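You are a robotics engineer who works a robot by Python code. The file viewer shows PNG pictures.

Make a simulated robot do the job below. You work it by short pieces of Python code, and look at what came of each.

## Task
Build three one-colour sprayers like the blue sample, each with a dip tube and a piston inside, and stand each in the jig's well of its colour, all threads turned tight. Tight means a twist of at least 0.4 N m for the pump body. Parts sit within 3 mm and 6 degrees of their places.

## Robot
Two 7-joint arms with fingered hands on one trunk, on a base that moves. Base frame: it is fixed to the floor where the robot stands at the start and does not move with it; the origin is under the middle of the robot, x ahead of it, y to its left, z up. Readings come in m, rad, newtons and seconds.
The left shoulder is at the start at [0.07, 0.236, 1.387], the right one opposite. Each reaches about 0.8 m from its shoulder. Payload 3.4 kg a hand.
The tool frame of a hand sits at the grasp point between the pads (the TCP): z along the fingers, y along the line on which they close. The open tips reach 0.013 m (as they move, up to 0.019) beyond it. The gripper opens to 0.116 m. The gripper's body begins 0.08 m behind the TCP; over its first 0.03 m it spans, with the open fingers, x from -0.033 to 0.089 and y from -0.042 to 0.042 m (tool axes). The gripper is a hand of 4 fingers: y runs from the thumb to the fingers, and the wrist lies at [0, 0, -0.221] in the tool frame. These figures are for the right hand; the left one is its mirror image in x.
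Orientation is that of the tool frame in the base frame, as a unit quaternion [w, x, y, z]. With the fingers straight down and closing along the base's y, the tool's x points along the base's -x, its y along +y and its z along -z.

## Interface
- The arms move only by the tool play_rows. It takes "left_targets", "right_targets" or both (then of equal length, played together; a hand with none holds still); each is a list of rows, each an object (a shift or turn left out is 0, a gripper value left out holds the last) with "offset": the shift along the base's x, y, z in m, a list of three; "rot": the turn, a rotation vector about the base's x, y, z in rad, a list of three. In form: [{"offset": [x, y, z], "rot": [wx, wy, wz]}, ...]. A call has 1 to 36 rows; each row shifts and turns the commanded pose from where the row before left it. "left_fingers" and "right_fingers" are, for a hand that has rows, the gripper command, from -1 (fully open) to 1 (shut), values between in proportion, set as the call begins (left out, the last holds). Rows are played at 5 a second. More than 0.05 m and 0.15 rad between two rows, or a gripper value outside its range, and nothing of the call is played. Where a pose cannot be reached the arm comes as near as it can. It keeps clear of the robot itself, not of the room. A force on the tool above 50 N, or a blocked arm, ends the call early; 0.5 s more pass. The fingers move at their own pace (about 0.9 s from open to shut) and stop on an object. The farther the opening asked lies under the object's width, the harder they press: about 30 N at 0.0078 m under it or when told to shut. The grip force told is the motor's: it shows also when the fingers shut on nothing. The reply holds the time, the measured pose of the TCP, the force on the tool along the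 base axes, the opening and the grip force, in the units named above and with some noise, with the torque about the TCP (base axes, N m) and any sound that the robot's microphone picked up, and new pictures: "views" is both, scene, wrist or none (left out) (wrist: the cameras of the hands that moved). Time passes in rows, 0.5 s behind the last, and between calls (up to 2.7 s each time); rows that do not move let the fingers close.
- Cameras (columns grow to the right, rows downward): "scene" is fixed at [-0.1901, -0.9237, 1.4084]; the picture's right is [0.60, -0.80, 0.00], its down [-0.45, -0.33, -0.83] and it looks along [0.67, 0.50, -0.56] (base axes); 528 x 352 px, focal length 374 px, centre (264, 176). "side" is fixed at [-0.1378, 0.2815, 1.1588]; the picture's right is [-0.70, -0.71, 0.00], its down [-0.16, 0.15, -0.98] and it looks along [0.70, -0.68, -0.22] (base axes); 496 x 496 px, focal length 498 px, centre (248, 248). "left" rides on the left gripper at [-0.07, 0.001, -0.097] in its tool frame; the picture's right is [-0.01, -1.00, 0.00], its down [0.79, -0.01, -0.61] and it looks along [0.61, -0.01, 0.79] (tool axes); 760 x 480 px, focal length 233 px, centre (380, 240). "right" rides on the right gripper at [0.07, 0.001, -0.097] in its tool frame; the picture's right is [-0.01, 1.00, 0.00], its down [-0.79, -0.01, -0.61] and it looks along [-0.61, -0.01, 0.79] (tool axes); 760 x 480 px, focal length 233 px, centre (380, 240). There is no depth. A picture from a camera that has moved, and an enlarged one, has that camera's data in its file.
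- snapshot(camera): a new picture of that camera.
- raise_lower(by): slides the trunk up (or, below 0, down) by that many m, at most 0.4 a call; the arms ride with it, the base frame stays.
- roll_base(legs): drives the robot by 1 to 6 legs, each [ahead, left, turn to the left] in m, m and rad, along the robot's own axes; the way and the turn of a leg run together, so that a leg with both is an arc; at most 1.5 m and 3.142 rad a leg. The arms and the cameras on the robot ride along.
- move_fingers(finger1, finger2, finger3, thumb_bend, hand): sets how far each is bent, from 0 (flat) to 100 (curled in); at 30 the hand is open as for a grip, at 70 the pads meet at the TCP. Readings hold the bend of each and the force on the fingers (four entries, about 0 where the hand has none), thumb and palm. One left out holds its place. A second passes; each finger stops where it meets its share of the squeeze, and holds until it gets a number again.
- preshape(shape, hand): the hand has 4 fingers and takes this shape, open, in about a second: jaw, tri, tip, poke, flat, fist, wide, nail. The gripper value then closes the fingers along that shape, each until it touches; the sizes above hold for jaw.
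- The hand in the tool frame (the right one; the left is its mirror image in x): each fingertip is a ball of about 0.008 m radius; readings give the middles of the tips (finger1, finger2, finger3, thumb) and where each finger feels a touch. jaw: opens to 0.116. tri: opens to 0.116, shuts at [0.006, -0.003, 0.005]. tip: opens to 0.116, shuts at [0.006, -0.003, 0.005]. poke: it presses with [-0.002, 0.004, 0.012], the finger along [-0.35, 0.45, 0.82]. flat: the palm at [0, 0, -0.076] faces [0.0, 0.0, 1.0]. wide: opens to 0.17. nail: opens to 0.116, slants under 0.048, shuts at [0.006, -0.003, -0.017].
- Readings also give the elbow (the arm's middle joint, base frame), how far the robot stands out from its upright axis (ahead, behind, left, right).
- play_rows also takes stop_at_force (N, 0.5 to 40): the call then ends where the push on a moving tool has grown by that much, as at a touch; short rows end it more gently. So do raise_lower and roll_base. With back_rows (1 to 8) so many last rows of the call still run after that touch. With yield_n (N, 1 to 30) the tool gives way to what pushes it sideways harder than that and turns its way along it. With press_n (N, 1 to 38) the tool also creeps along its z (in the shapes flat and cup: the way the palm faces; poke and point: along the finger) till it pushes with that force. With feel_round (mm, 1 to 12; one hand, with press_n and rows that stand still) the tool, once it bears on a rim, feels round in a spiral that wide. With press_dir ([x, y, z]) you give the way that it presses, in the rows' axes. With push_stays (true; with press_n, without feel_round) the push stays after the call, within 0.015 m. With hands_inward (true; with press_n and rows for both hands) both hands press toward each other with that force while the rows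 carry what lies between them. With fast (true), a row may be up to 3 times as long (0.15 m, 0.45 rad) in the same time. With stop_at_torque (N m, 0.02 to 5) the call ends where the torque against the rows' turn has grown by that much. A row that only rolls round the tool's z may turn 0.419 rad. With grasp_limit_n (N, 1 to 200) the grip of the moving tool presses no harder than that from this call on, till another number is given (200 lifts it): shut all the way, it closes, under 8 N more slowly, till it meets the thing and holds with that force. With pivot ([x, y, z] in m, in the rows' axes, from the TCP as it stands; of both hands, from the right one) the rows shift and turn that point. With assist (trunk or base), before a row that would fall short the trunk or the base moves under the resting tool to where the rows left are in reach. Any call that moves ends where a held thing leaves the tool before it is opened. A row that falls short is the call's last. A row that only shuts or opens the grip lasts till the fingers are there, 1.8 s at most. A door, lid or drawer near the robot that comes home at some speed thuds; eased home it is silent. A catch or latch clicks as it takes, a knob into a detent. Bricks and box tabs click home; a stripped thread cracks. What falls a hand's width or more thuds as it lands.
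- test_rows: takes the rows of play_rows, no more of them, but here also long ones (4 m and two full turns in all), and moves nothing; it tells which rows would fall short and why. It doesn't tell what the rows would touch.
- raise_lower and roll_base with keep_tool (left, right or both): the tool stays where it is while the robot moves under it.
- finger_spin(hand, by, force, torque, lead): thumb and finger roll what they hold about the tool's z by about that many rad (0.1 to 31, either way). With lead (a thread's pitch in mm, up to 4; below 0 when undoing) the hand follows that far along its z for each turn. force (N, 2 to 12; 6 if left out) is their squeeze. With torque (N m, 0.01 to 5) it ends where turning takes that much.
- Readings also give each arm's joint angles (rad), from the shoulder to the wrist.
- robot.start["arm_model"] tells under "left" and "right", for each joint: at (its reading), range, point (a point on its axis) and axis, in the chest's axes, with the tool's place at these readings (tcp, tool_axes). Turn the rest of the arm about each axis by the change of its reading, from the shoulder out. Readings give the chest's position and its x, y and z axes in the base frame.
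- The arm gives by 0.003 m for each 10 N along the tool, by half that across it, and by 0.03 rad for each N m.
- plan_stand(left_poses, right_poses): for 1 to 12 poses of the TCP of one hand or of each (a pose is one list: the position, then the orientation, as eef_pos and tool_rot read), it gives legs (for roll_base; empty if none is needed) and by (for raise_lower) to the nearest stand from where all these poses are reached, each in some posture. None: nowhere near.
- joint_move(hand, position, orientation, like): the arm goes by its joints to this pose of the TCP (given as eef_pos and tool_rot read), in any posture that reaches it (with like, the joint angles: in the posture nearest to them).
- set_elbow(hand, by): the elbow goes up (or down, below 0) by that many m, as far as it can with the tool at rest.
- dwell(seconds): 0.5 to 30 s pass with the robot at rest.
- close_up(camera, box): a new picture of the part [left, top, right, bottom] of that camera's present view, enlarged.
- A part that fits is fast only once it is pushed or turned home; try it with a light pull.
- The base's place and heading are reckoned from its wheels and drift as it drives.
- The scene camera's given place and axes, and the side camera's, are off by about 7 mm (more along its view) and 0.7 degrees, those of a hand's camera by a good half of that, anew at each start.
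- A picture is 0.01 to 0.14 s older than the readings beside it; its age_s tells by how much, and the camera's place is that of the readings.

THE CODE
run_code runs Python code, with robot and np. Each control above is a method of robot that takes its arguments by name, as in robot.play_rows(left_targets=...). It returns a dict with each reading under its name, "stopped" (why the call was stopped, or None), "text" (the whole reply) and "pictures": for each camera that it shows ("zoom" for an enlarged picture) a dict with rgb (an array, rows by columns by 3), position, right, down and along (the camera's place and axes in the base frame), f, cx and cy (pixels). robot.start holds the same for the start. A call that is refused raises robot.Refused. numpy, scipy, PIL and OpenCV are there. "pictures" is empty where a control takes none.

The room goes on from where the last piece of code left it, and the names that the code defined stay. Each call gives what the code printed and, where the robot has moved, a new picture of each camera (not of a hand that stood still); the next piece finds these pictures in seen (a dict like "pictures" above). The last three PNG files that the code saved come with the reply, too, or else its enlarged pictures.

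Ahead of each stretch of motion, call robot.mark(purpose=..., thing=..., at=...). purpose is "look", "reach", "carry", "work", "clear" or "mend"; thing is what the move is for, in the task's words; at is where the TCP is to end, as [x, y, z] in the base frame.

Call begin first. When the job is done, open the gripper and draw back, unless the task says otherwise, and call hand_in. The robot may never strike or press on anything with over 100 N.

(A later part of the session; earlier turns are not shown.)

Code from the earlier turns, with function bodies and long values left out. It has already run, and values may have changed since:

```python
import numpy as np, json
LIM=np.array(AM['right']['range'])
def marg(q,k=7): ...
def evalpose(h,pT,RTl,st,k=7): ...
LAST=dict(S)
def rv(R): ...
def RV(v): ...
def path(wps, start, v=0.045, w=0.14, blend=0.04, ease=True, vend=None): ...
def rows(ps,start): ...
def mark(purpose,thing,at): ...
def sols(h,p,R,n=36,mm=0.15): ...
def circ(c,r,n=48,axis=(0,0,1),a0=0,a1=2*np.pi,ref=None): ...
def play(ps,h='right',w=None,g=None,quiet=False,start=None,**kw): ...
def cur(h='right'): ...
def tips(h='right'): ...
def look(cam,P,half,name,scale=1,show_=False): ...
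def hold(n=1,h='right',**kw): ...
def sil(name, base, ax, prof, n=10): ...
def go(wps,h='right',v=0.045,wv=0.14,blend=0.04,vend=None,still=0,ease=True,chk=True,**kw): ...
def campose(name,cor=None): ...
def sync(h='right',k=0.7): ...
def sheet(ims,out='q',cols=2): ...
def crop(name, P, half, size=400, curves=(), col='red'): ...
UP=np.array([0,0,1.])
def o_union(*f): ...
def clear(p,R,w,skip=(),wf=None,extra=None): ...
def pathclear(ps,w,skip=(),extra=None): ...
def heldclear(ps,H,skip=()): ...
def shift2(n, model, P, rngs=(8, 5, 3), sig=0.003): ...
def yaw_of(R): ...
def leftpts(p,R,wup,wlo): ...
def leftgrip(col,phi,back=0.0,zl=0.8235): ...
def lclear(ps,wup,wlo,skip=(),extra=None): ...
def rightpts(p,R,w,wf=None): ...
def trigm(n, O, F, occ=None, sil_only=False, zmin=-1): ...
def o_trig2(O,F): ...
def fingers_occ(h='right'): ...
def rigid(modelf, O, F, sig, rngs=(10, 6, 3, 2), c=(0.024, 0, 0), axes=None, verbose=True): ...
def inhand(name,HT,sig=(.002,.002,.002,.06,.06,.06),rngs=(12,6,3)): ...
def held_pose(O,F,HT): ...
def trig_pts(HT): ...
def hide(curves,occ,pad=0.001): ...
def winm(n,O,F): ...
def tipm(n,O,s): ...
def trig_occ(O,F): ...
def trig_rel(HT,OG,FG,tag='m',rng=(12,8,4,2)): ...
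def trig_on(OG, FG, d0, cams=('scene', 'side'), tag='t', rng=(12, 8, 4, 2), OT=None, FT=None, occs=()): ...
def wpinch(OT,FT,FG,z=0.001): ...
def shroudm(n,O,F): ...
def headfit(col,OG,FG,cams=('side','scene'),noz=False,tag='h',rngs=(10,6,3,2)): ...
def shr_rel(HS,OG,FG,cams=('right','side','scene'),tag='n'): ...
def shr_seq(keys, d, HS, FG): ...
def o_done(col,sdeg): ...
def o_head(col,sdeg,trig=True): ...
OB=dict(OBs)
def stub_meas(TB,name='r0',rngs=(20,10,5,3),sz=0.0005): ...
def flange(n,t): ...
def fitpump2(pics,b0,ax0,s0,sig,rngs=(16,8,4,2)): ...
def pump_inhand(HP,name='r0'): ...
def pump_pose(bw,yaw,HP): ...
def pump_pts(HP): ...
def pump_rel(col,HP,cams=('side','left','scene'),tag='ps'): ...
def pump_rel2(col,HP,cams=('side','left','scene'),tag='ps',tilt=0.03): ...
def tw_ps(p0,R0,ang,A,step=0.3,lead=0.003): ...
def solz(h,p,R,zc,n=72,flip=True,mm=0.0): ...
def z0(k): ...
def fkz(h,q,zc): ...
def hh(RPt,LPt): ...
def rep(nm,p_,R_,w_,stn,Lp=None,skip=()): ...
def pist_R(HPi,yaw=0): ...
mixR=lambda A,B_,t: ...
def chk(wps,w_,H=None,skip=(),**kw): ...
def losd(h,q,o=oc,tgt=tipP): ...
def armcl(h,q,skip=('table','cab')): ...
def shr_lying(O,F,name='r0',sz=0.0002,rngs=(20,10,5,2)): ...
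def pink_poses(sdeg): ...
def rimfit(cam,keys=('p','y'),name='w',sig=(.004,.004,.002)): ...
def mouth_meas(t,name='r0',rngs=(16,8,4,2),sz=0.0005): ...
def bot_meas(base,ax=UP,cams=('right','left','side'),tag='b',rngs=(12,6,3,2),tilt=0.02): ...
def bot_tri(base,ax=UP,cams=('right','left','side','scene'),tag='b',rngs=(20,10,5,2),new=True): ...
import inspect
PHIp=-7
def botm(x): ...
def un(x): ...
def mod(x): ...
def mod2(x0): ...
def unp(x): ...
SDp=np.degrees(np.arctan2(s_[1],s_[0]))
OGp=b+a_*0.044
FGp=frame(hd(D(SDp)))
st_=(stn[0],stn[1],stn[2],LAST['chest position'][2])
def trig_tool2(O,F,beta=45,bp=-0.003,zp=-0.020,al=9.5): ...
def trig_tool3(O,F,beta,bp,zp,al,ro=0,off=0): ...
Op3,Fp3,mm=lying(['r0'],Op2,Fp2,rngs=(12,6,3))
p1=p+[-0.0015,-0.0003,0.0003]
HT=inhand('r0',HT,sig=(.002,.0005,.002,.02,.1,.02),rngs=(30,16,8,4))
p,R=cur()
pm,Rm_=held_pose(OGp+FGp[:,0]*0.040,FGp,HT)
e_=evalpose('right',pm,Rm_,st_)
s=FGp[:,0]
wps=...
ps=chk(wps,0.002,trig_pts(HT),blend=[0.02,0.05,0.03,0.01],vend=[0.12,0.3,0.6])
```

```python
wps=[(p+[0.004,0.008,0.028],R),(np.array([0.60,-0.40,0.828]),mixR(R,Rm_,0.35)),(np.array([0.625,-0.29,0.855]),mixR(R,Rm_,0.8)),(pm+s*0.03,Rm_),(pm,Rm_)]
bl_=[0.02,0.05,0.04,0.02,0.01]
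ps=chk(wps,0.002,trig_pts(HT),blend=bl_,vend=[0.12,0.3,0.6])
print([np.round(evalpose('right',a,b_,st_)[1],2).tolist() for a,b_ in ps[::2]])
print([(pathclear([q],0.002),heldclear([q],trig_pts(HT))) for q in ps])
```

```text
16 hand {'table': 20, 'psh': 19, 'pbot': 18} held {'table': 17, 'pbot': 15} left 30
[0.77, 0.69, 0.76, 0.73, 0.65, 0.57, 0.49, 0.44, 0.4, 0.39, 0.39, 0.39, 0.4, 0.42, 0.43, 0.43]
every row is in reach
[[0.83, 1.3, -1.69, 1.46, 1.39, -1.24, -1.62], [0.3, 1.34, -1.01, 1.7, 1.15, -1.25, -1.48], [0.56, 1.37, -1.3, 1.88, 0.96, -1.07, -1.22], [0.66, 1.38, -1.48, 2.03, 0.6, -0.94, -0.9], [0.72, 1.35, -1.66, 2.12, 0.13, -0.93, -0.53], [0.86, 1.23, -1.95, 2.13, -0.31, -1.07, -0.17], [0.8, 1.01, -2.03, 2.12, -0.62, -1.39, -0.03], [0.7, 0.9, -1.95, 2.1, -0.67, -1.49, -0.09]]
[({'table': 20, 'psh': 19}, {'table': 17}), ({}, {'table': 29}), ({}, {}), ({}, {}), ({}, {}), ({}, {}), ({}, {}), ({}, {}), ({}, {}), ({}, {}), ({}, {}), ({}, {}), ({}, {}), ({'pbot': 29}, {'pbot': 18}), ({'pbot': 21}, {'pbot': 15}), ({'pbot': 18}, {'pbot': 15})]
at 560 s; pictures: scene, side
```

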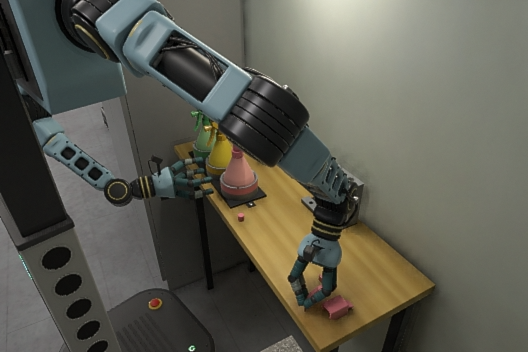

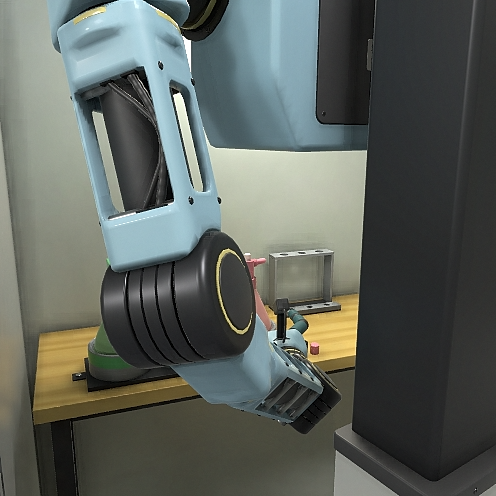

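```python
mark('carry','trigger',held_pose(OGp+s*0.013,FGp,HT)[0])
ps0=[(p+np.array([0.004,0.008,0.028])*f,R) for f in (0.15,0.5,0.85,1.0)]
play(ps0); sync(); HT1=inhand('r0',HT); print('turned in hand',np.round(np.degrees(HT[1].T@rv(HT1[1]@HT[1].T)),1))
assert np.linalg.norm(rv(HT1[1]@HT[1].T))<0.12
HT=HT1; pm,Rm_=held_pose(OGp+s*0.040,FGp,HT); p,R=cur()
wps=[(np.array([0.60,-0.40,0.83]),mixR(R,Rm_,0.35)),(np.array([0.625,-0.29,0.855]),mixR(R,Rm_,0.8)),(pm+s*0.03,Rm_),(pm,Rm_)]
r=go(wps,blend=bl_[1:],vend=[0.12,0.3,0.6],still=1); sync()
HT=inhand('r1',HT)
d,HT2,F3=trig_rel(HT,OGp,FGp)
```

```text
right t=561.2 p [ 0.5227 -0.52    0.8137] z [-0.427 -0.266 -0.864] y [-0.529  0.849  0.001] F [-0.3  0.3 -0.3] M [0.02 0.01 0.02] w 0.0013 gf 7.0 
   q [ 0.53  1.31 -1.3   1.51  1.3  -1.34 -1.61] elbow [ 0.413 -0.54   1.219] chest z 1.2988 stopped None
   >> right joints allow a turn about the tool's z of: [4.538, -1.396] | stops so far: 1, the hardest at 55 N
   err mm [-0.3  0.2 -0. ] rot [-0.005  0.003  0.001]
fit [-0.3  1.1  0.4] [ 0.3 -0.2  0.5] [] inliers 0.68
tips in trigger frame [[42.6, -24.4, -60.4], [23.0, -4.2, -34.5], [38.9, -4.1, -25.4], [51.2, -23.5, -54.0]]
turned in hand [ 0.3 -0.2  0.5]
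right t=564.7 p [ 0.5849 -0.1802  0.8856] z [ 0.887  0.127 -0.444] y [-0.357  0.8   -0.483] F [-0.3 -0.7 -0.2] M [-0.02  0.01  0.01] w 0.0012 gf 7.4 
   q [ 0.26  0.91 -1.48  2.09 -0.8  -1.35 -0.28] elbow [ 0.395 -0.484  1.114] chest z 1.2981 stopped None
   >> right joints allow a turn about the tool's z of: [4.363, -3.316] | stops so far: 1, the hardest at 55 N
   err mm [-0.4 -0.5 -0.6] rot [-0.    -0.002  0.001]
fit [-1.3  1.7 -0.3] [-0.2 -3.1 -0.8] [] inliers 0.59
tips in trigger frame [[41.0, -25.6, -61.2], [21.8, -6.6, -34.2], [38.9, -5.5, -26.0], [49.9, -24.7, -55.3]]
fit [ 0.   0.1 -0.1] [0.3 0.2 0. ] [] inliers 0.49
right: spout shift [ 2.3 -0.7]
fit [0.2 1.1 0. ] [-0.   0.  -0.2] [] inliers 0.05
scene: pump shift [-0.8 -1.9]
window - tip (forward,left,up) [16.3  4.5  0.9] res [ 0.8 -0.4 -0.8  0.5] turn hand cam [ 0.1 -3.  -0.7] scene [-0.  -2.8 -0.8]
at 565 s; pictures: scene, right, left, side, r0.png, r1.png, q.png
```

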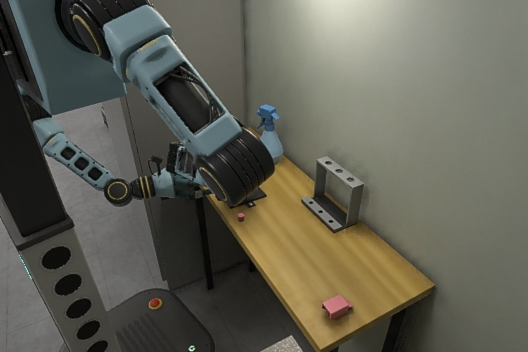

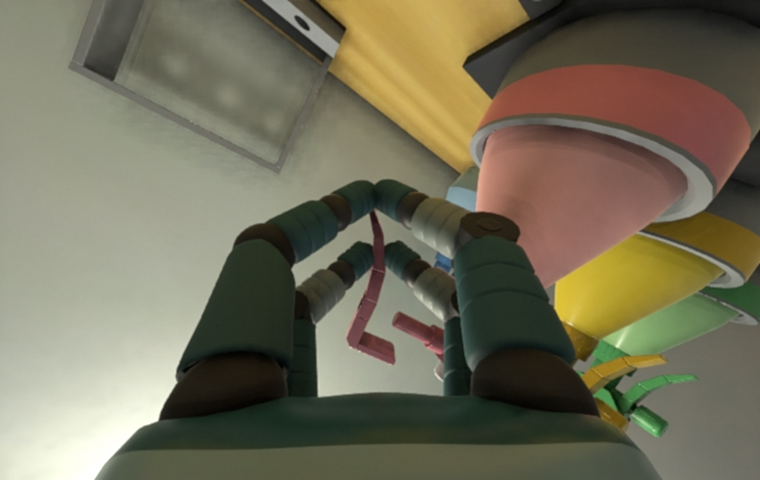

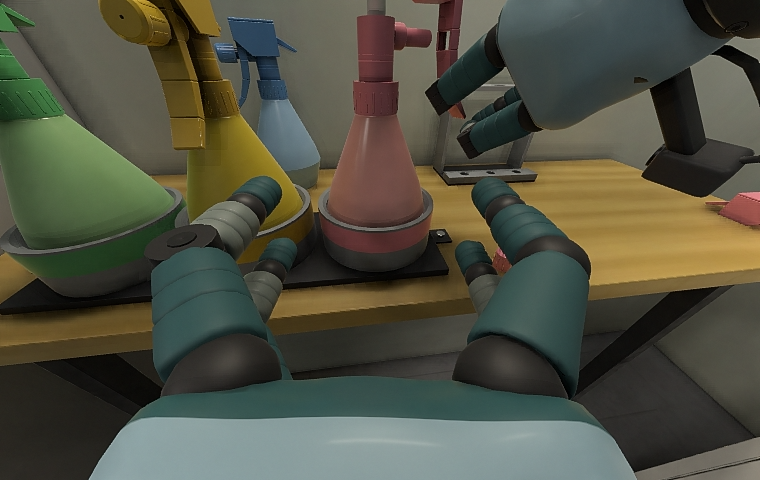

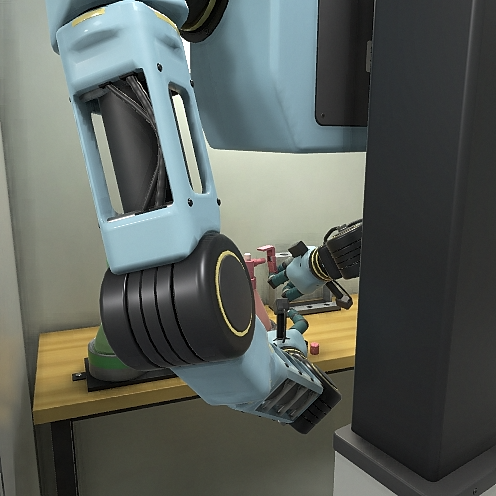

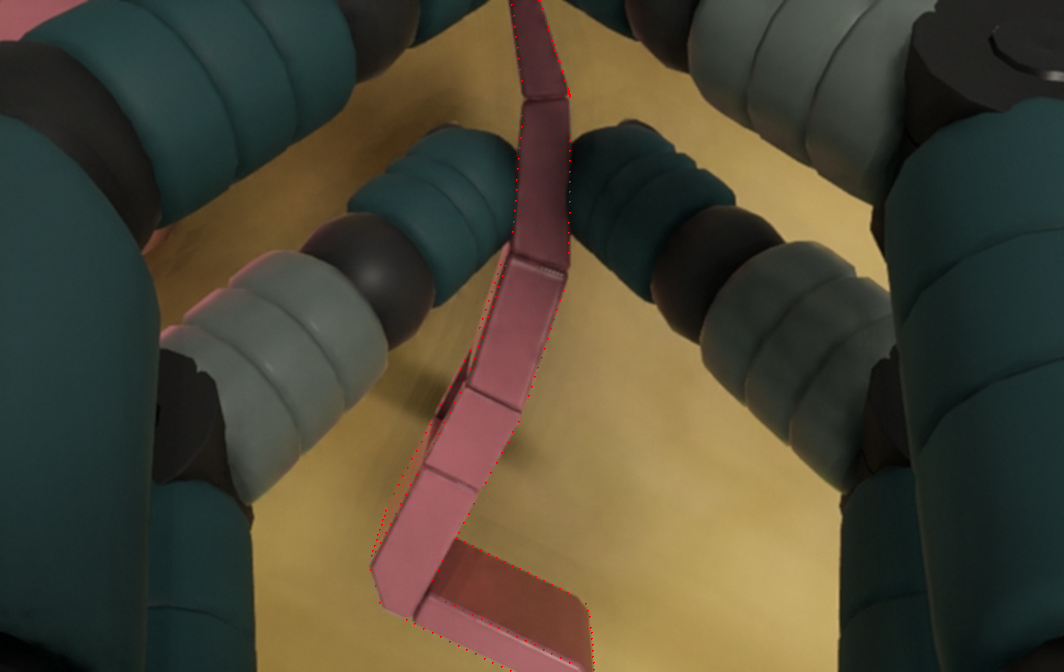

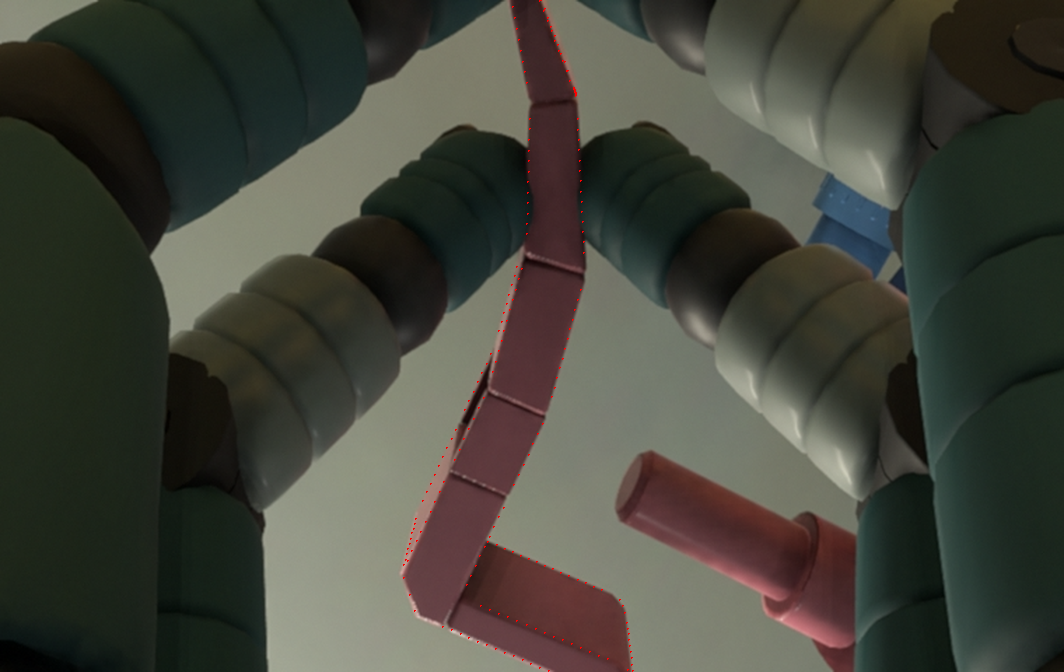

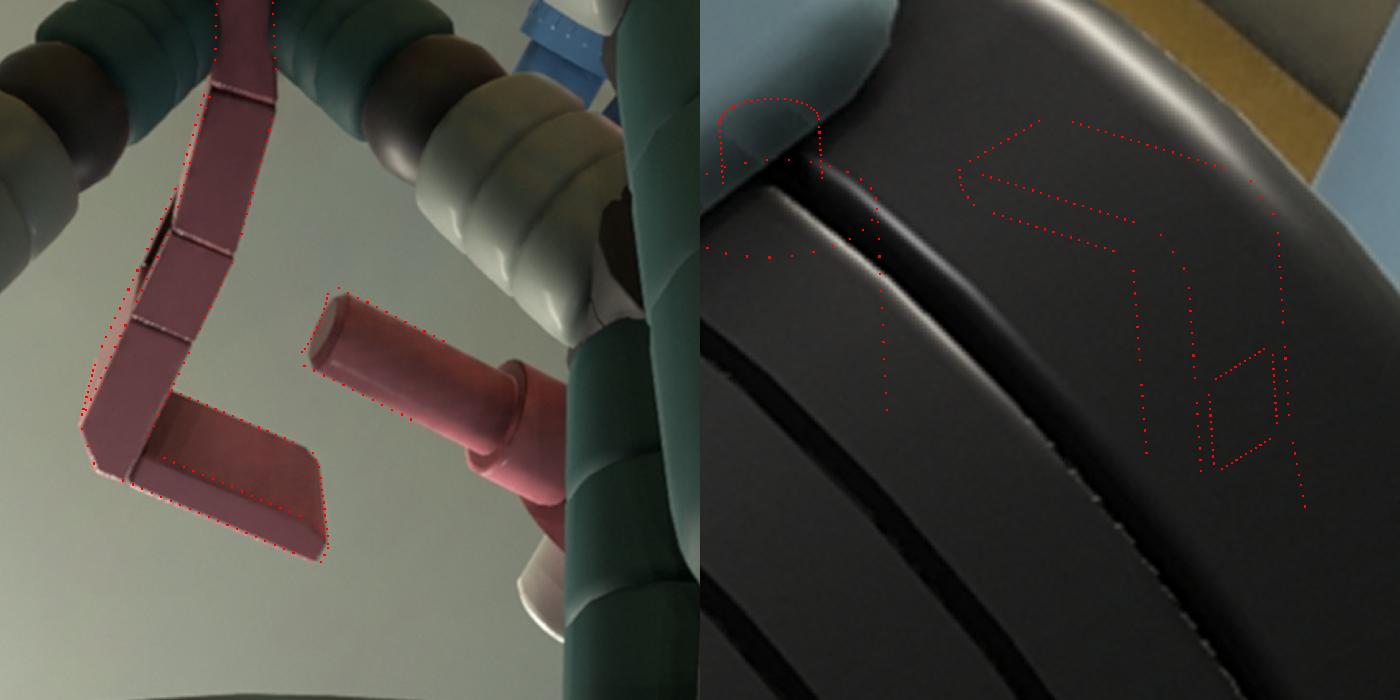

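```python
def trig_rel3(HT,OG,FG,cams=('right','side','left'),tag='m',rng=(12,8,4,2),sig=(.003,.003,.003,.03,.04,.03)):
    p,R=cur(); O=p+R@HT[0]; F=R@HT[1]; occ=np.concatenate([fingers_occ(h) for h in ('right','left')]); s=FG[:,0]; c=OG+s*0.04; sh={}; pics=[]; pm_={}
    for cam in cams:
        n=tag+cam; look(cam,c,0.048,n); pics.append(n)
        if cam=='right': hm=hide(tipm(n,OG,s),occ)
        else: hm=hide(tipm(n,OG,s)+sil(n,OG,UP,[(-0.018,0.012),(0.007,0.012)],8),np.r_[occ,trig_occ(O,F)],0.0005)
        xa,e1,e2=shift2(n,lambda d:[(k,C+d) for k,C in hm],c,rngs=(20,10,5,2)); sh[n]=e1*xa[0]+e2*xa[1]; pm_[n]=[C+sh[n] for _,C in hm]; print(cam,'spout shift',np.round(1000*xa,1))
    def mod(O,F): return sum([[(k,C+sh[n]) for k,C in hide(trigm(n,O,F)+([] if n.endswith('right') else winm(n,O,F)),occ,0.001)] for n in pics],[])
    O2,F2,mm=rigid(mod,O,F,sig,rng,axes=FG); d=O2+F2[:,0]*0.024-(OG+s*0.044)
    print('window - tip (forward,left,up)',np.round(1000*FG.T@d,1),'turn',np.round(np.degrees(FG.T@rv(F2@FG.T)),1))
    sheet([crop(n,c,0.045,530,[C for k,C in mm if k==n]+pm_[n]) for n in pics],'q',3); return d,F2
d,F2=trig_rel3(HT,OGp,FGp); tips()
```

```text
right spout shift [ 2.3 -0.7]
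side spout shift [0.9 0.2]
left spout shift [-1.2 -1.6]
fit [-1.5 -3.2  0.6] [-2.3  0.5 -2.3] [] inliers 0.39
window - tip (forward,left,up) [17.4 -2.  -0.2] turn [-2.5 -2.7 -3. ]
tips [[19.1, 3.9, 4.1], [-18.7, 9.3, 4.2], [-19.1, -9.7, 5.0], [17.4, -6.7, 4.1]] forces [0.0, 6.2, 6.2, 0.1, 0.1, 0.0] bend [72.0, 69.0, 69.0, 72.0]
at 565 s; pictures: q.png
```

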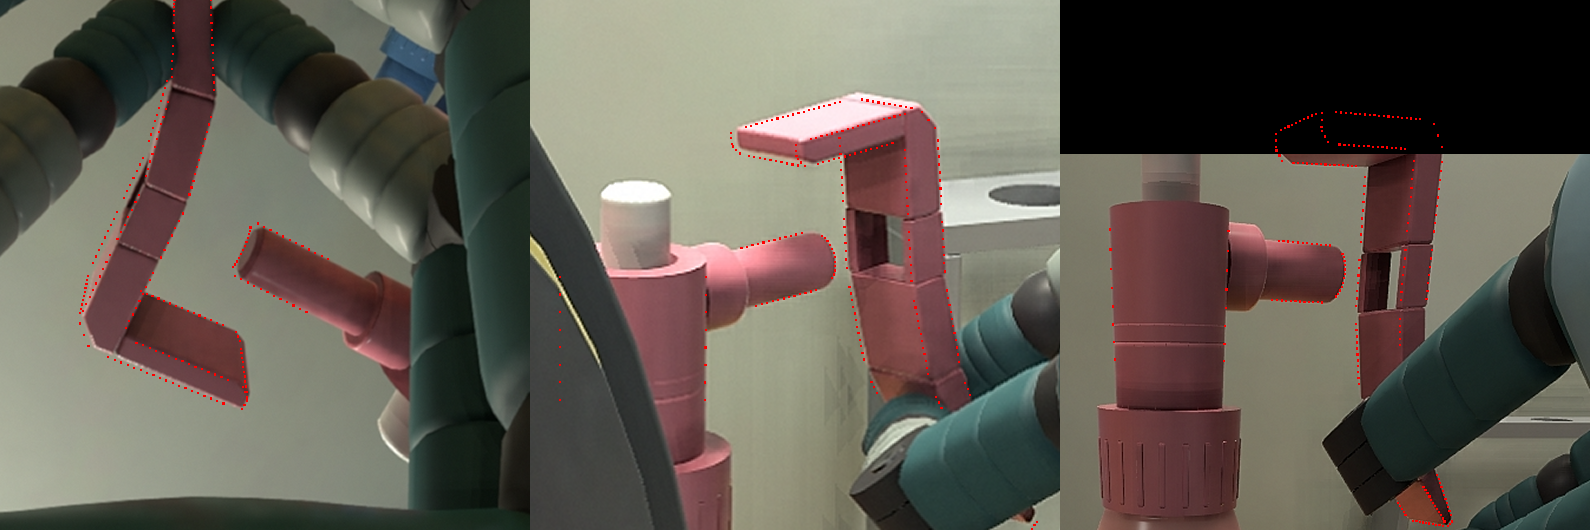

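```python
def trig_rel4(HT,OG,FG,cams=('right','side','left'),tag='m',rng=(16,8,4,2),d0=np.zeros(3),half=0.035):
    p,R=cur(); O=p+R@HT[0]+d0; F=R@HT[1]; occ=np.concatenate([fingers_occ(h) for h in ('right','left')]); s=FG[:,0]; tipP=OG+s*0.044; c=OG+s*0.045; A=[]; b=[]; ims=[]; Fs=[]
    for cam in cams:
        n=tag+cam; look(cam,c,0.042,n)
        if cam=='right': hm=hide(tipm(n,OG,s),occ)
        else: hm=hide(sil(n,OG,s,[(0.021,0.005),(0.043,0.005)],12)+[(n,circ(OG+s*0.0432,0.005,12,s,np.pi-1.0,np.pi+1.0,campose(n)[0]-OG))]+sil(n,OG,UP,[(-0.018,0.012),(0.007,0.012)],8),np.r_[occ,trig_occ(O,F)],0.0)
        xa,e1,e2=shift2(n,lambda d:[(k,C+d) for k,C in hm],tipP,rngs=(20,10,5,2)); ax=np.array([e1,e2,np.cross(e1,e2)]).T; sh=e1*xa[0]+e2*xa[1]
        O3,F3,m3=rigid(lambda O,F:hide(trigm(n,O,F)+([] if cam=='right' else winm(n,O,F)),occ,0.001),O+sh*(cam!='right'),F,(.003,.003,.0001,.03,.03,.04),rng,axes=ax,verbose=False)
        W=O3+F3[:,0]*0.024; A+=[e1,e2]; b+=[(W-tipP)@e1-xa[0],(W-tipP)@e2-xa[1]]; Fs.append(F3)
        print(cam,'spout',np.round(1000*xa,1),'rel',np.round(1000*np.array(b[-2:]),1),np.round(FG.T@e1,2),np.round(FG.T@e2,2),'turn',np.round(np.degrees(FG.T@rv(F3@FG.T)),1))
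        ims.append(crop(n,c,half,530,[C for _,C in m3]+[C+sh for _,C in hm]))
    sheet(ims,'q',3); A=np.array(A); d=np.linalg.lstsq(A,np.array(b),rcond=None)[0]; print('window - tip (forward,left,up)',np.round(1000*FG.T@d,1),'res',np.round(1000*(A@d-b),1)); return d,Fs
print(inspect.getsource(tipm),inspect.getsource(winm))
d,Fs=trig_rel4(HT,OGp,FGp,d0=FGp@[-0.001,-0.002,0])
```

```text
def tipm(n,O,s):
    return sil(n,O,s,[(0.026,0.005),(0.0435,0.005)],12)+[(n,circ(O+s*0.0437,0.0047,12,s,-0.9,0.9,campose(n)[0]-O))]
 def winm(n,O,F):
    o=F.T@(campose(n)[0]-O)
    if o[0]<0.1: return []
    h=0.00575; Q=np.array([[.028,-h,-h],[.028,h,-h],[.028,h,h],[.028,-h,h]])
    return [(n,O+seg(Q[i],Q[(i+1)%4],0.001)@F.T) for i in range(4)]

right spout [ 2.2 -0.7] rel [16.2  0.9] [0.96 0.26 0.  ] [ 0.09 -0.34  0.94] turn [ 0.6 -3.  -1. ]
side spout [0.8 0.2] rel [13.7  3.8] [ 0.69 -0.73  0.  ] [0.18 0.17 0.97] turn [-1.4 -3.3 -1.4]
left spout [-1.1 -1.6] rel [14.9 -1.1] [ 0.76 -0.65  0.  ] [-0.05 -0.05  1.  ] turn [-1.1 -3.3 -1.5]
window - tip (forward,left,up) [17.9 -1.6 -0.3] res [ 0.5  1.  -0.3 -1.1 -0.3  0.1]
at 565 s; pictures: q.png
```

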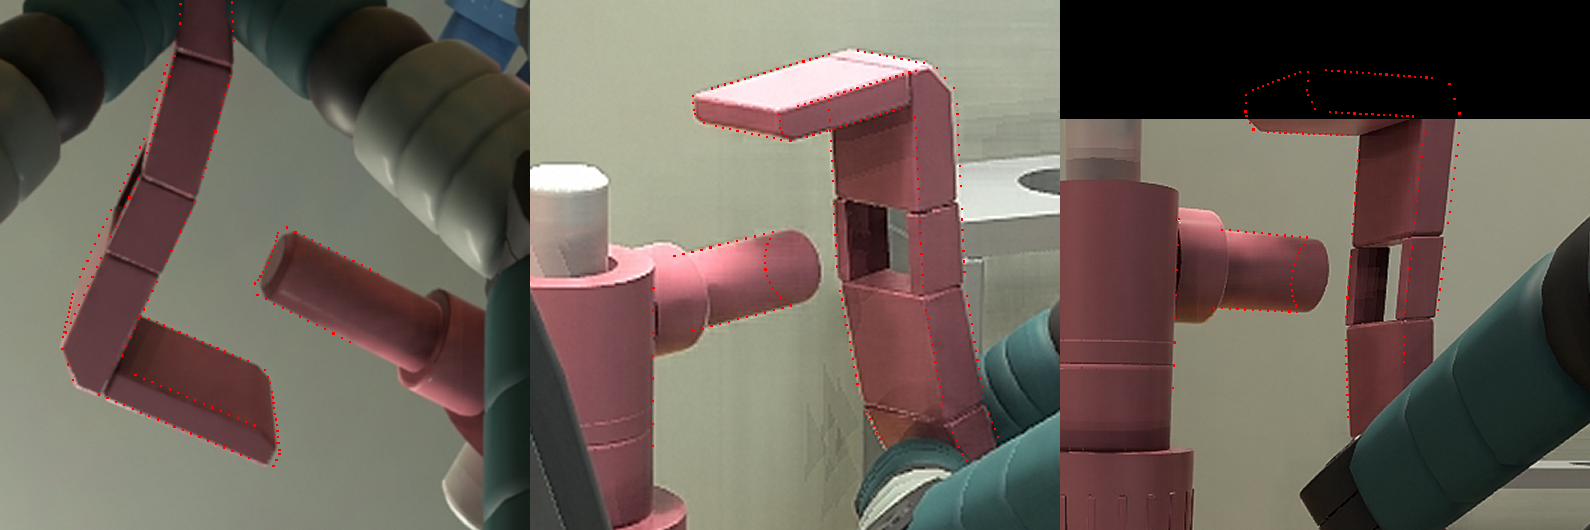

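```python
src=inspect.getsource(trig_rel4).replace("np.pi-1.0,np.pi+1.0","-1.0,1.0"); exec(src)
d,Fs=trig_rel4(HT,OGp,FGp,d0=FGp@[-0.001,-0.002,0])
p,R=cur(); Fm=RV(np.mean([rv(F@FGp.T) for F in Fs],axis=0))@FGp; tipP=OGp+s*0.044; W=tipP+d
HT=(R.T@(W-Fm[:,0]*0.024-p),R.T@Fm)
p1,R1=held_pose(OGp+s*(0.020+0.0065),FGp,HT)
print(clear(p1,R1,0.002)['pbot'])
r=go([(p1,R1)],v=0.008,wv=0.03,still=1); sync()
d,Fs=trig_rel4(HT,OGp,FGp)
```

```text
right spout [ 2.3 -0.7] rel [16.2  0.9] [0.96 0.26 0.  ] [ 0.09 -0.34  0.94] turn [ 0.6 -3.  -1. ]
side spout [0.9 0.2] rel [13.6  3.8] [ 0.69 -0.73  0.  ] [0.18 0.17 0.97] turn [-1.4 -3.3 -1.4]
left spout [-1.2 -1.6] rel [15.  -1.1] [ 0.76 -0.65  0.  ] [-0.05 -0.05  1.  ] turn [-1.1 -3.3 -1.5]
window - tip (forward,left,up) [17.8 -1.7 -0.3] res [ 0.5  1.  -0.2 -1.1 -0.4  0.1]
0.010147141559269187
right t=566.0 p [ 0.582  -0.167   0.8867] z [ 0.875  0.169 -0.453] y [-0.382  0.816 -0.434] F [-0.3 -0.  -0.1] M [ 0.02 -0.01  0.01] w 0.0012 gf 6.8 
   q [ 0.26  0.9  -1.48  2.09 -0.81 -1.31 -0.25] elbow [ 0.395 -0.48   1.113] chest z 1.2981 stopped None
   >> right joints allow a turn about the tool's z of: [4.363, -3.316] | stops so far: 1, the hardest at 55 N
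   err mm [ 0.2 -0.2  1.6] rot [-0.004  0.005 -0.001]
right spout [1.3 0.2] rel [ 6.7 -0.1] [0.98 0.19 0.  ] [ 0.07 -0.36  0.93] turn [-1.   0.2  0.3]
side spout [1.1 0.1] rel [4.8 2. ] [ 0.69 -0.73  0.  ] [0.18 0.17 0.97] turn [-1.1 -0.2 -0.4]
left spout [-1.2 -1.6] rel [ 5.1 -0.5] [ 0.76 -0.65  0.  ] [-0.05 -0.05  1.  ] turn [-0.9 -0.6 -1.1]
window - tip (forward,left,up) [7.  0.4 0. ] res [ 0.3  0.4 -0.3 -0.6 -0.   0.2]
at 566 s; pictures: scene, right, left, side, q.png
```

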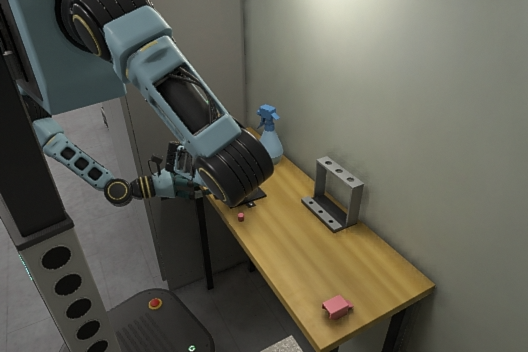

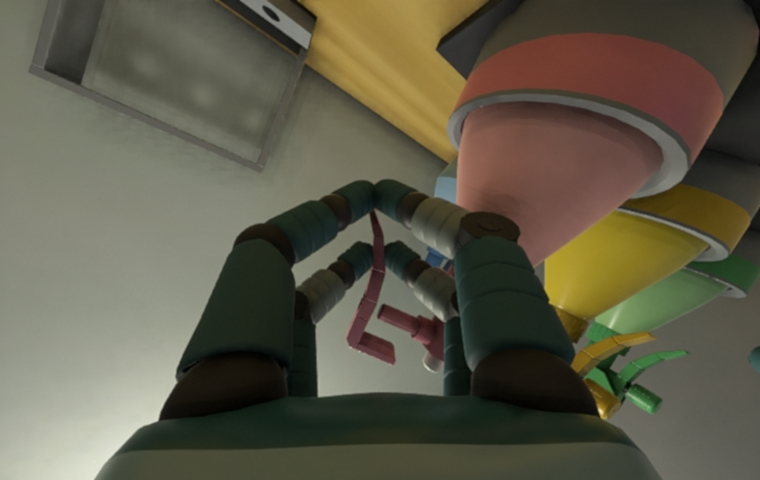

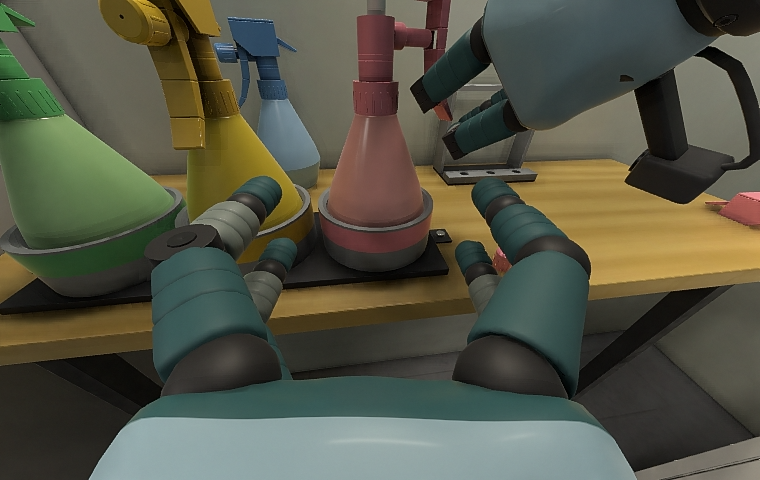

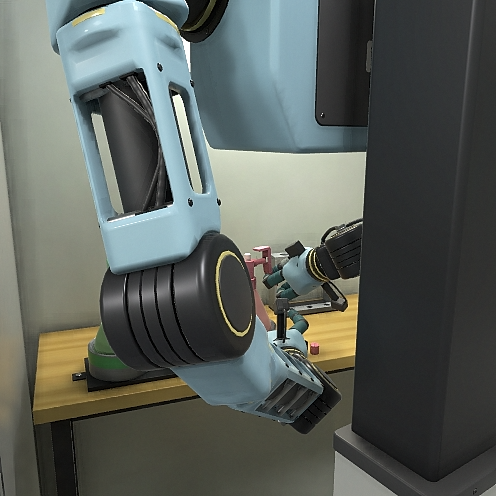

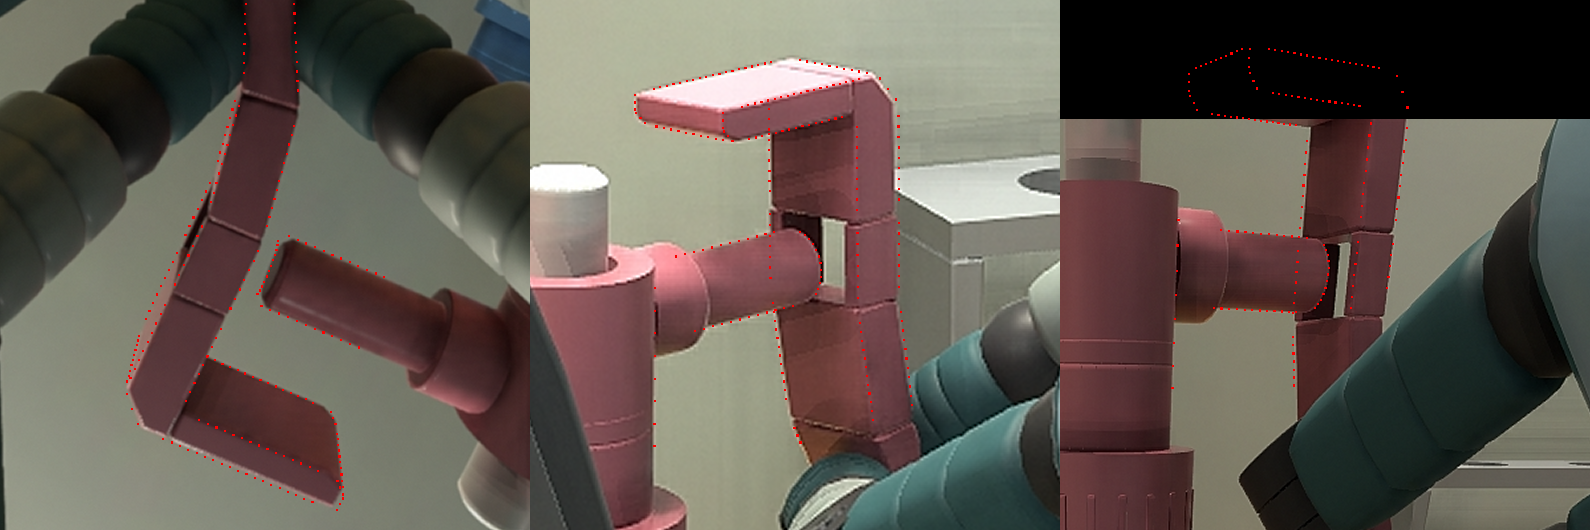

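```python
p,R=cur(); dl=FGp.T@d; p1=p-FGp@[0,dl[1],dl[2]+0.0002]
print([round(1000*clear(p1-s*k,R,w_)['pbot'],1) for k,w_ in ((0.014,0.002),(0.014,0.011))])
r=play([(p1-s*k,R) for k in (0.002,0.0045,0.007,0.0095,0.012,0.0138)],stop_at_force=2); sync()
p2,R2=cur(); d0=(OGp+s*0.044+d+(p2-p))-(p2+R2@HT[0]+R2@HT[1][:,0]*0.024)
ims=[]
for cam in ('right','side','left'):
    look(cam,OGp+s*0.03,0.042,'a'+cam); ims.append(crop('a'+cam,OGp+s*0.03,0.04,530,[C for _,C in tipm('a'+cam,OGp,s)]))
sheet(ims,'q',3); tips()
```

```text
[1.2, -0.9]
right t=567.6 p [ 0.5764 -0.1552  0.8855] z [ 0.877  0.167 -0.45 ] y [-0.379  0.817 -0.435] F [ 0.3 -0.1 -0.6] M [ 0.    0.   -0.02] w 0.0012 gf 7.1 
   q [ 0.25  0.85 -1.48  2.08 -0.81 -1.34 -0.28] elbow [ 0.391 -0.472  1.104] chest z 1.2981 stopped None
   >> right joints allow a turn about the tool's z of: [4.363, -3.316] | stops so far: 1, the hardest at 55 N
   err mm [ 0.4 -0.7 -0.5] rot [-0.002 -0.    -0.002]
tips [[19.1, 3.9, 4.1], [-18.7, 9.3, 4.2], [-19.1, -9.7, 5.0], [17.4, -6.7, 4.1]] forces [0.0, 6.1, 6.0, 0.0, 0.1, 0.0] bend [72.0, 69.0, 69.0, 72.0]
at 569 s; pictures: scene, right, side, q.png
```

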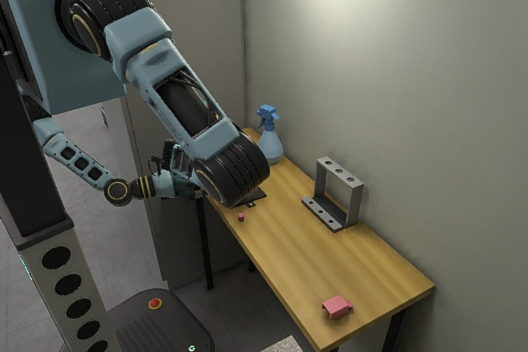

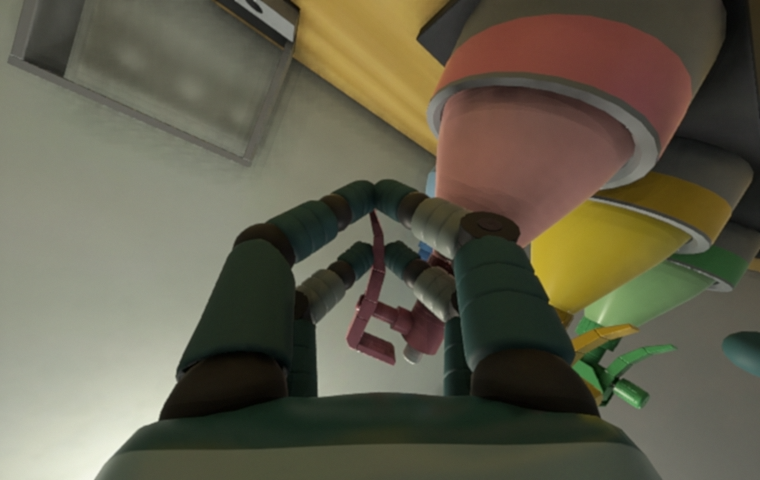

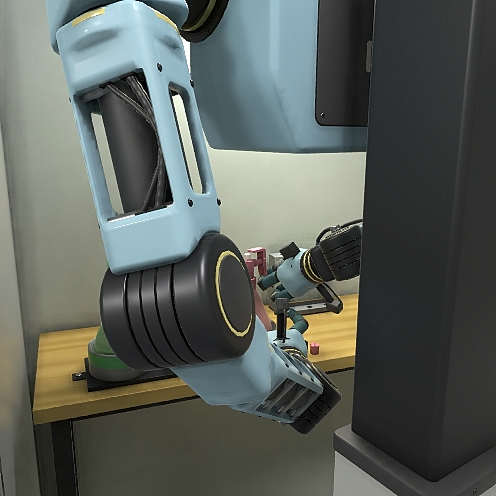

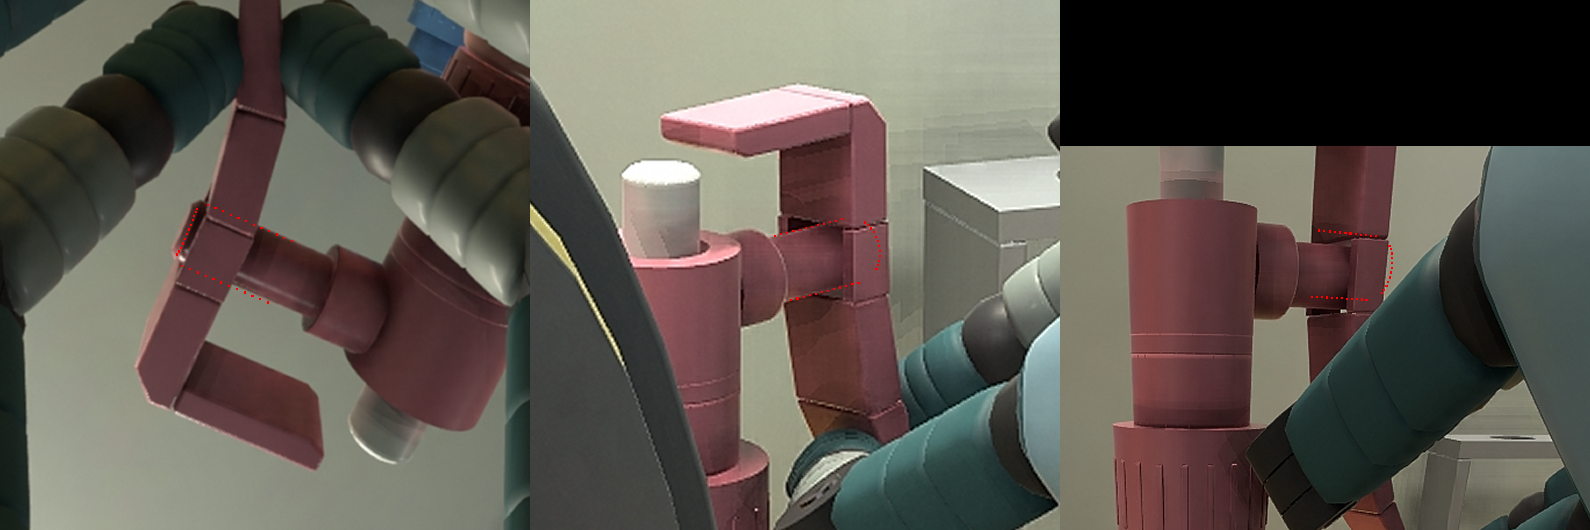

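```python
OTp=OGp+s*0.014; OB['pbot']=o_union(o_head('p',SDp,trig=False),o_trig2(OTp,FGp))
p,R=cur(); pw,Rw_=wpinch(OTp,FGp,FGp); pout=p-R[:,2]*0.045+s*0.003
print(pw,np.degrees(np.linalg.norm(rv(Rw_@R.T))),yaw_of(Rw_))
Rmid=mixR(R,Rw_,0.45); best=None
for df in (0.0,0.02,0.035):
  for dl_ in (-0.06,-0.045,-0.03):
    for dz in (0.0,0.02,0.04):
        pmid=pw+s*df+FGp[:,1]*dl_+[0,0,dz]
        wr=[(pout,R),(pmid,Rmid),(pw+[0,0,0.046],Rw_)]; ps=path(wr,cur(),blend=[0.012,0.03,0.01],w=0.148)
        c=min(clear(a,b_,0.011 if i<5 else 0.028)['pbot'] for i,(a,b_) in enumerate(ps) if i>=2)
        print(df,dl_,dz,len(ps),round(1000*c,1),end=' | ')
  print()
```

```text
[ 0.5937 -0.1539  0.9345] 118.19396598018464 -65.80719339268164
0.0 -0.06 0.0 18 -5.2 | 0.0 -0.06 0.02 18 -1.1 | 0.0 -0.06 0.04 18 7.4 | 0.0 -0.045 0.0 18 -9.1 | 0.0 -0.045 0.02 18 -4.1 | 0.0 -0.045 0.04 18 5.3 | 0.0 -0.03 0.0 18 -10.6 | 0.0 -0.03 0.02 18 -5.7 | 0.0 -0.03 0.04 18 -1.9 | 
0.02 -0.06 0.0 18 -5.1 | 0.02 -0.06 0.02 18 0.1 | 0.02 -0.06 0.04 18 7.7 | 0.02 -0.045 0.0 18 -6.3 | 0.02 -0.045 0.02 18 -1.8 | 0.02 -0.045 0.04 18 6.3 | 0.02 -0.03 0.0 18 -8.7 | 0.02 -0.03 0.02 18 -3.5 | 0.02 -0.03 0.04 18 4.2 | 
0.035 -0.06 0.0 18 -0.9 | 0.035 -0.06 0.02 18 4.4 | 0.035 -0.06 0.04 18 10.6 | 0.035 -0.045 0.0 18 -1.7 | 0.035 -0.045 0.02 18 4.0 | 0.035 -0.045 0.04 18 10.5 | 0.035 -0.03 0.0 18 -4.2 | 0.035 -0.03 0.02 18 3.6 | 0.035 -0.03 0.04 18 10.5 |
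at 569 s; pictures: none, as the robot has not moved
```

```python
pmid=pw+s*0.03+FGp[:,1]*(-0.05)+[0,0,0.045]
ps_out=[(p+s*0.0008+(pout-p)*f,R) for f in (0.08,0.3,0.65,1.0)]
print([round(1000*clear(a,b_,0.011)['pbot'],1) for a,b_ in ps_out],[round(hh(rightpts(a,b_,0.011),leftpts(*cur('left'),0.092,0.092))) for a,b_ in ps_out])
st0=ps_out[-1]; wr=[(pmid,Rmid),(pw+[0,0,0.046],Rw_)]
a=path(wr,st0,blend=[0.03,0.01],w=0.148); print(len(a),[round(1000*clear(x,y,0.028)['pbot']) for x,y in a],pathclear(a,0.028,('pbot',)))
print([round(float(evalpose('right',x,y,st_)[0]),2) for x,y in a])
pg,Rg=leftgrip('p',PHIp,-0.0015,0.826)
for ld in (6,8,10):
    bl=[cur('left')]*ld+path([(pg,Rg)],cur('left'),v=0.022); n=max(len(a),len(bl)); a2=a+[a[-1]]*(n-len(a)); bl+=[bl[-1]]*(n-len(bl))
    print(ld,n,min(round(hh(rightpts(*a2[i],0.028),leftpts(*bl[i],0.092,0.092))) for i in range(n)),lclear(bl,0.092,0.092))
L_=leftpts(pg,Rg,0.055,0.085); L2=leftpts(pg,Rg,0.092,0.092); print([round(1000*float((o_trig2(OGp+s*dd,FGp)(LL[:,:3])-LL[:,3]).min())) for dd in (0,0.014) for LL in (L_,L2)])
```

```text
[0.9, 2.9, 14.5, 24.7] [16, 18, 14, 10]
17 [21, 22, 18, 14, 17, 28, 35, 31, 23, 16, 12, 11, 11, 13, 15, 17, 18] {}
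[0.27, 0.23, 0.17, 0.12, 0.07, 0.04, 0.02, 0.04, 0.08, 0.14, 0.19, 0.25, 0.31, 0.37, 0.41, 0.44, 0.45]
6 17 14 {'ybot': 8, 'wells': 5, 'pbot': 5}
8 17 14 {'ybot': 8, 'wells': 5, 'pbot': 5}
10 17 14 {'ybot': 8, 'wells': 5, 'pbot': 5}
[9, 11, 18, 14]
at 569 s; pictures: none, as the robot has not moved
```

```python
res=[]
for f in (0.5,0.7,0.85):
  for df in (0.04,0.06):
    for dl_ in (-0.03,0.0):
      for dz in (-0.03,-0.005,0.02):
        pm_=pw+s*df+FGp[:,1]*dl_+[0,0,dz]; wr=[(pm_,mixR(R,Rw_,f)),(pw+[0,0,0.042],Rw_)]
        a=path(wr,st0,blend=[0.03,0.01],w=0.148); c=min(clear(x,y,0.028)['pbot'] for x,y in a)
        if c>0.006: res.append((min(float(evalpose('right',x,y,st_)[0]) for x,y in a[2:-2:2]),round(1000*c),f,df,dl_,dz,len(a)))
res.sort(reverse=True); print(res[:12])
```

```text
[(0.15934454793231412, 7, 0.85, 0.06, -0.03, 0.02, 17), (0.14376013081647532, 8, 0.7, 0.06, -0.03, 0.02, 17), (0.11286078091217355, 8, 0.5, 0.06, -0.03, 0.02, 17)]
at 569 s; pictures: none, as the robot has not moved
```

```python
res=[]
for f in (0.45,0.6):
  for df in (0.05,0.07):
    for dl_ in (-0.04,-0.015):
      for dz in (-0.025,0.0):
        for df2 in (0.025,0.045):
          pm_=pw+s*df+FGp[:,1]*dl_+[0,0,dz]; wr=[(pm_,mixR(R,Rw_,f)),(pw+s*df2+[0,0,0.044],mixR(R,Rw_,0.92)),(pw+[0,0,0.044],Rw_)]
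          a=path(wr,st0,blend=[0.03,0.02,0.01],w=0.148); c=min(clear(x,y,0.028)['pbot'] for x,y in a)
          if c>0.008: res.append((round(min(float(evalpose('right',x,y,st_)[0]) for x,y in a[2:-2:2]),2),round(1000*c),f,df,dl_,dz,df2,len(a)))
res.sort(reverse=True); print(res[:12])
```

```text
[(0.2, 11, 0.6, 0.07, -0.04, -0.025, 0.045, 17), (0.2, 11, 0.6, 0.07, -0.04, -0.025, 0.025, 17), (0.19, 13, 0.45, 0.07, -0.04, -0.025, 0.045, 17), (0.19, 9, 0.45, 0.07, -0.04, -0.025, 0.025, 17), (0.16, 10, 0.6, 0.05, -0.04, 0.0, 0.045, 17), (0.16, 10, 0.6, 0.05, -0.04, 0.0, 0.025, 17), (0.15, 15, 0.6, 0.07, -0.04, 0.0, 0.045, 17), (0.15, 15, 0.6, 0.07, -0.04, 0.0, 0.025, 17), (0.14, 11, 0.45, 0.05, -0.04, 0.0, 0.045, 17), (0.14, 9, 0.45, 0.05, -0.04, 0.0, 0.025, 17), (0.12, 15, 0.45, 0.07, -0.04, 0.0, 0.045, 17), (0.12, 15, 0.45, 0.07, -0.04, 0.0, 0.025, 17)]
at 569 s; pictures: none, as the robot has not moved
```

```python
wr=[(pw+s*0.07+FGp[:,1]*(-0.04)+[0,0,-0.025],mixR(R,Rw_,0.58)),(pw+s*0.035+[0,0,0.046],mixR(R,Rw_,0.92)),(pw+[0,0,0.044],Rw_)]
a=path(wr,st0,blend=[0.03,0.02,0.01],w=0.148)
print(robot.test_rows(right_targets=rows(ps_out+a,cur()))['text'].split('\n')[0])
mark('clear','trigger',pout)
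r=play([(p+s*0.0007,R)]*2,w=0.011); tips()
assert max(LAST['right_finger forces'])<0.6
r=play(ps_out); sync()
OT,FT=trig_on(OGp,FGp,0.014,cams=('side','left','right'))
```

```text
every row is in reach
right t=570.8 p [ 0.5761 -0.1552  0.8856] z [ 0.877  0.167 -0.45 ] y [-0.379  0.817 -0.435] F [-0.4  0.6  0.2] M [-0.02  0.04  0.  ] w 0.0106 gf 0.0 
   q [ 0.25  0.85 -1.48  2.08 -0.81 -1.34 -0.28] elbow [ 0.391 -0.472  1.104] chest z 1.2981 stopped None
   >> right joints allow a turn about the tool's z of: [4.363, -3.316] | stops so far: 1, the hardest at 55 N
   err mm [-0.4  0.4 -0. ] rot [-0.001 -0.    -0.002]
tips [[19.1, 13.0, 5.5], [-19.0, 14.5, 4.3], [-19.9, -13.9, 4.8], [17.5, -12.7, 5.0]] forces [0.0, 0.1, 0.0, 0.0, 0.0, 0.0] bend [66.0, 66.0, 66.0, 66.0]
right t=572.2 p [ 0.5383 -0.1659  0.9055] z [ 0.876  0.166 -0.452] y [-0.379  0.817 -0.435] F [ 0.  -1.3  0.7] M [ 0.   -0.03  0.01] w 0.0103 gf 0.0 
   q [ 0.18  0.91 -1.52  2.21 -0.89 -1.42 -0.29] elbow [ 0.383 -0.485  1.111] chest z 1.2981 stopped None
   >> right joints allow a turn about the tool's z of: [4.189, -3.316] | stops so far: 1, the hardest at 55 N
   err mm [-0.   0.2 -0.4] rot [-0.002  0.002 -0.002]
side pump shift [0.7 0.3]
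left pump shift [0.3 0.7]
right pump shift [-0.5  2.4]
fit [-0.5  0.9 -0.7] [-1.9  1.4  1. ] [] inliers 0.33
window from home (forward,left,up) [13.5  0.9 -0.7] turn [-1.9  1.4  1. ]
at 572 s; pictures: scene, right, side, q.png
```

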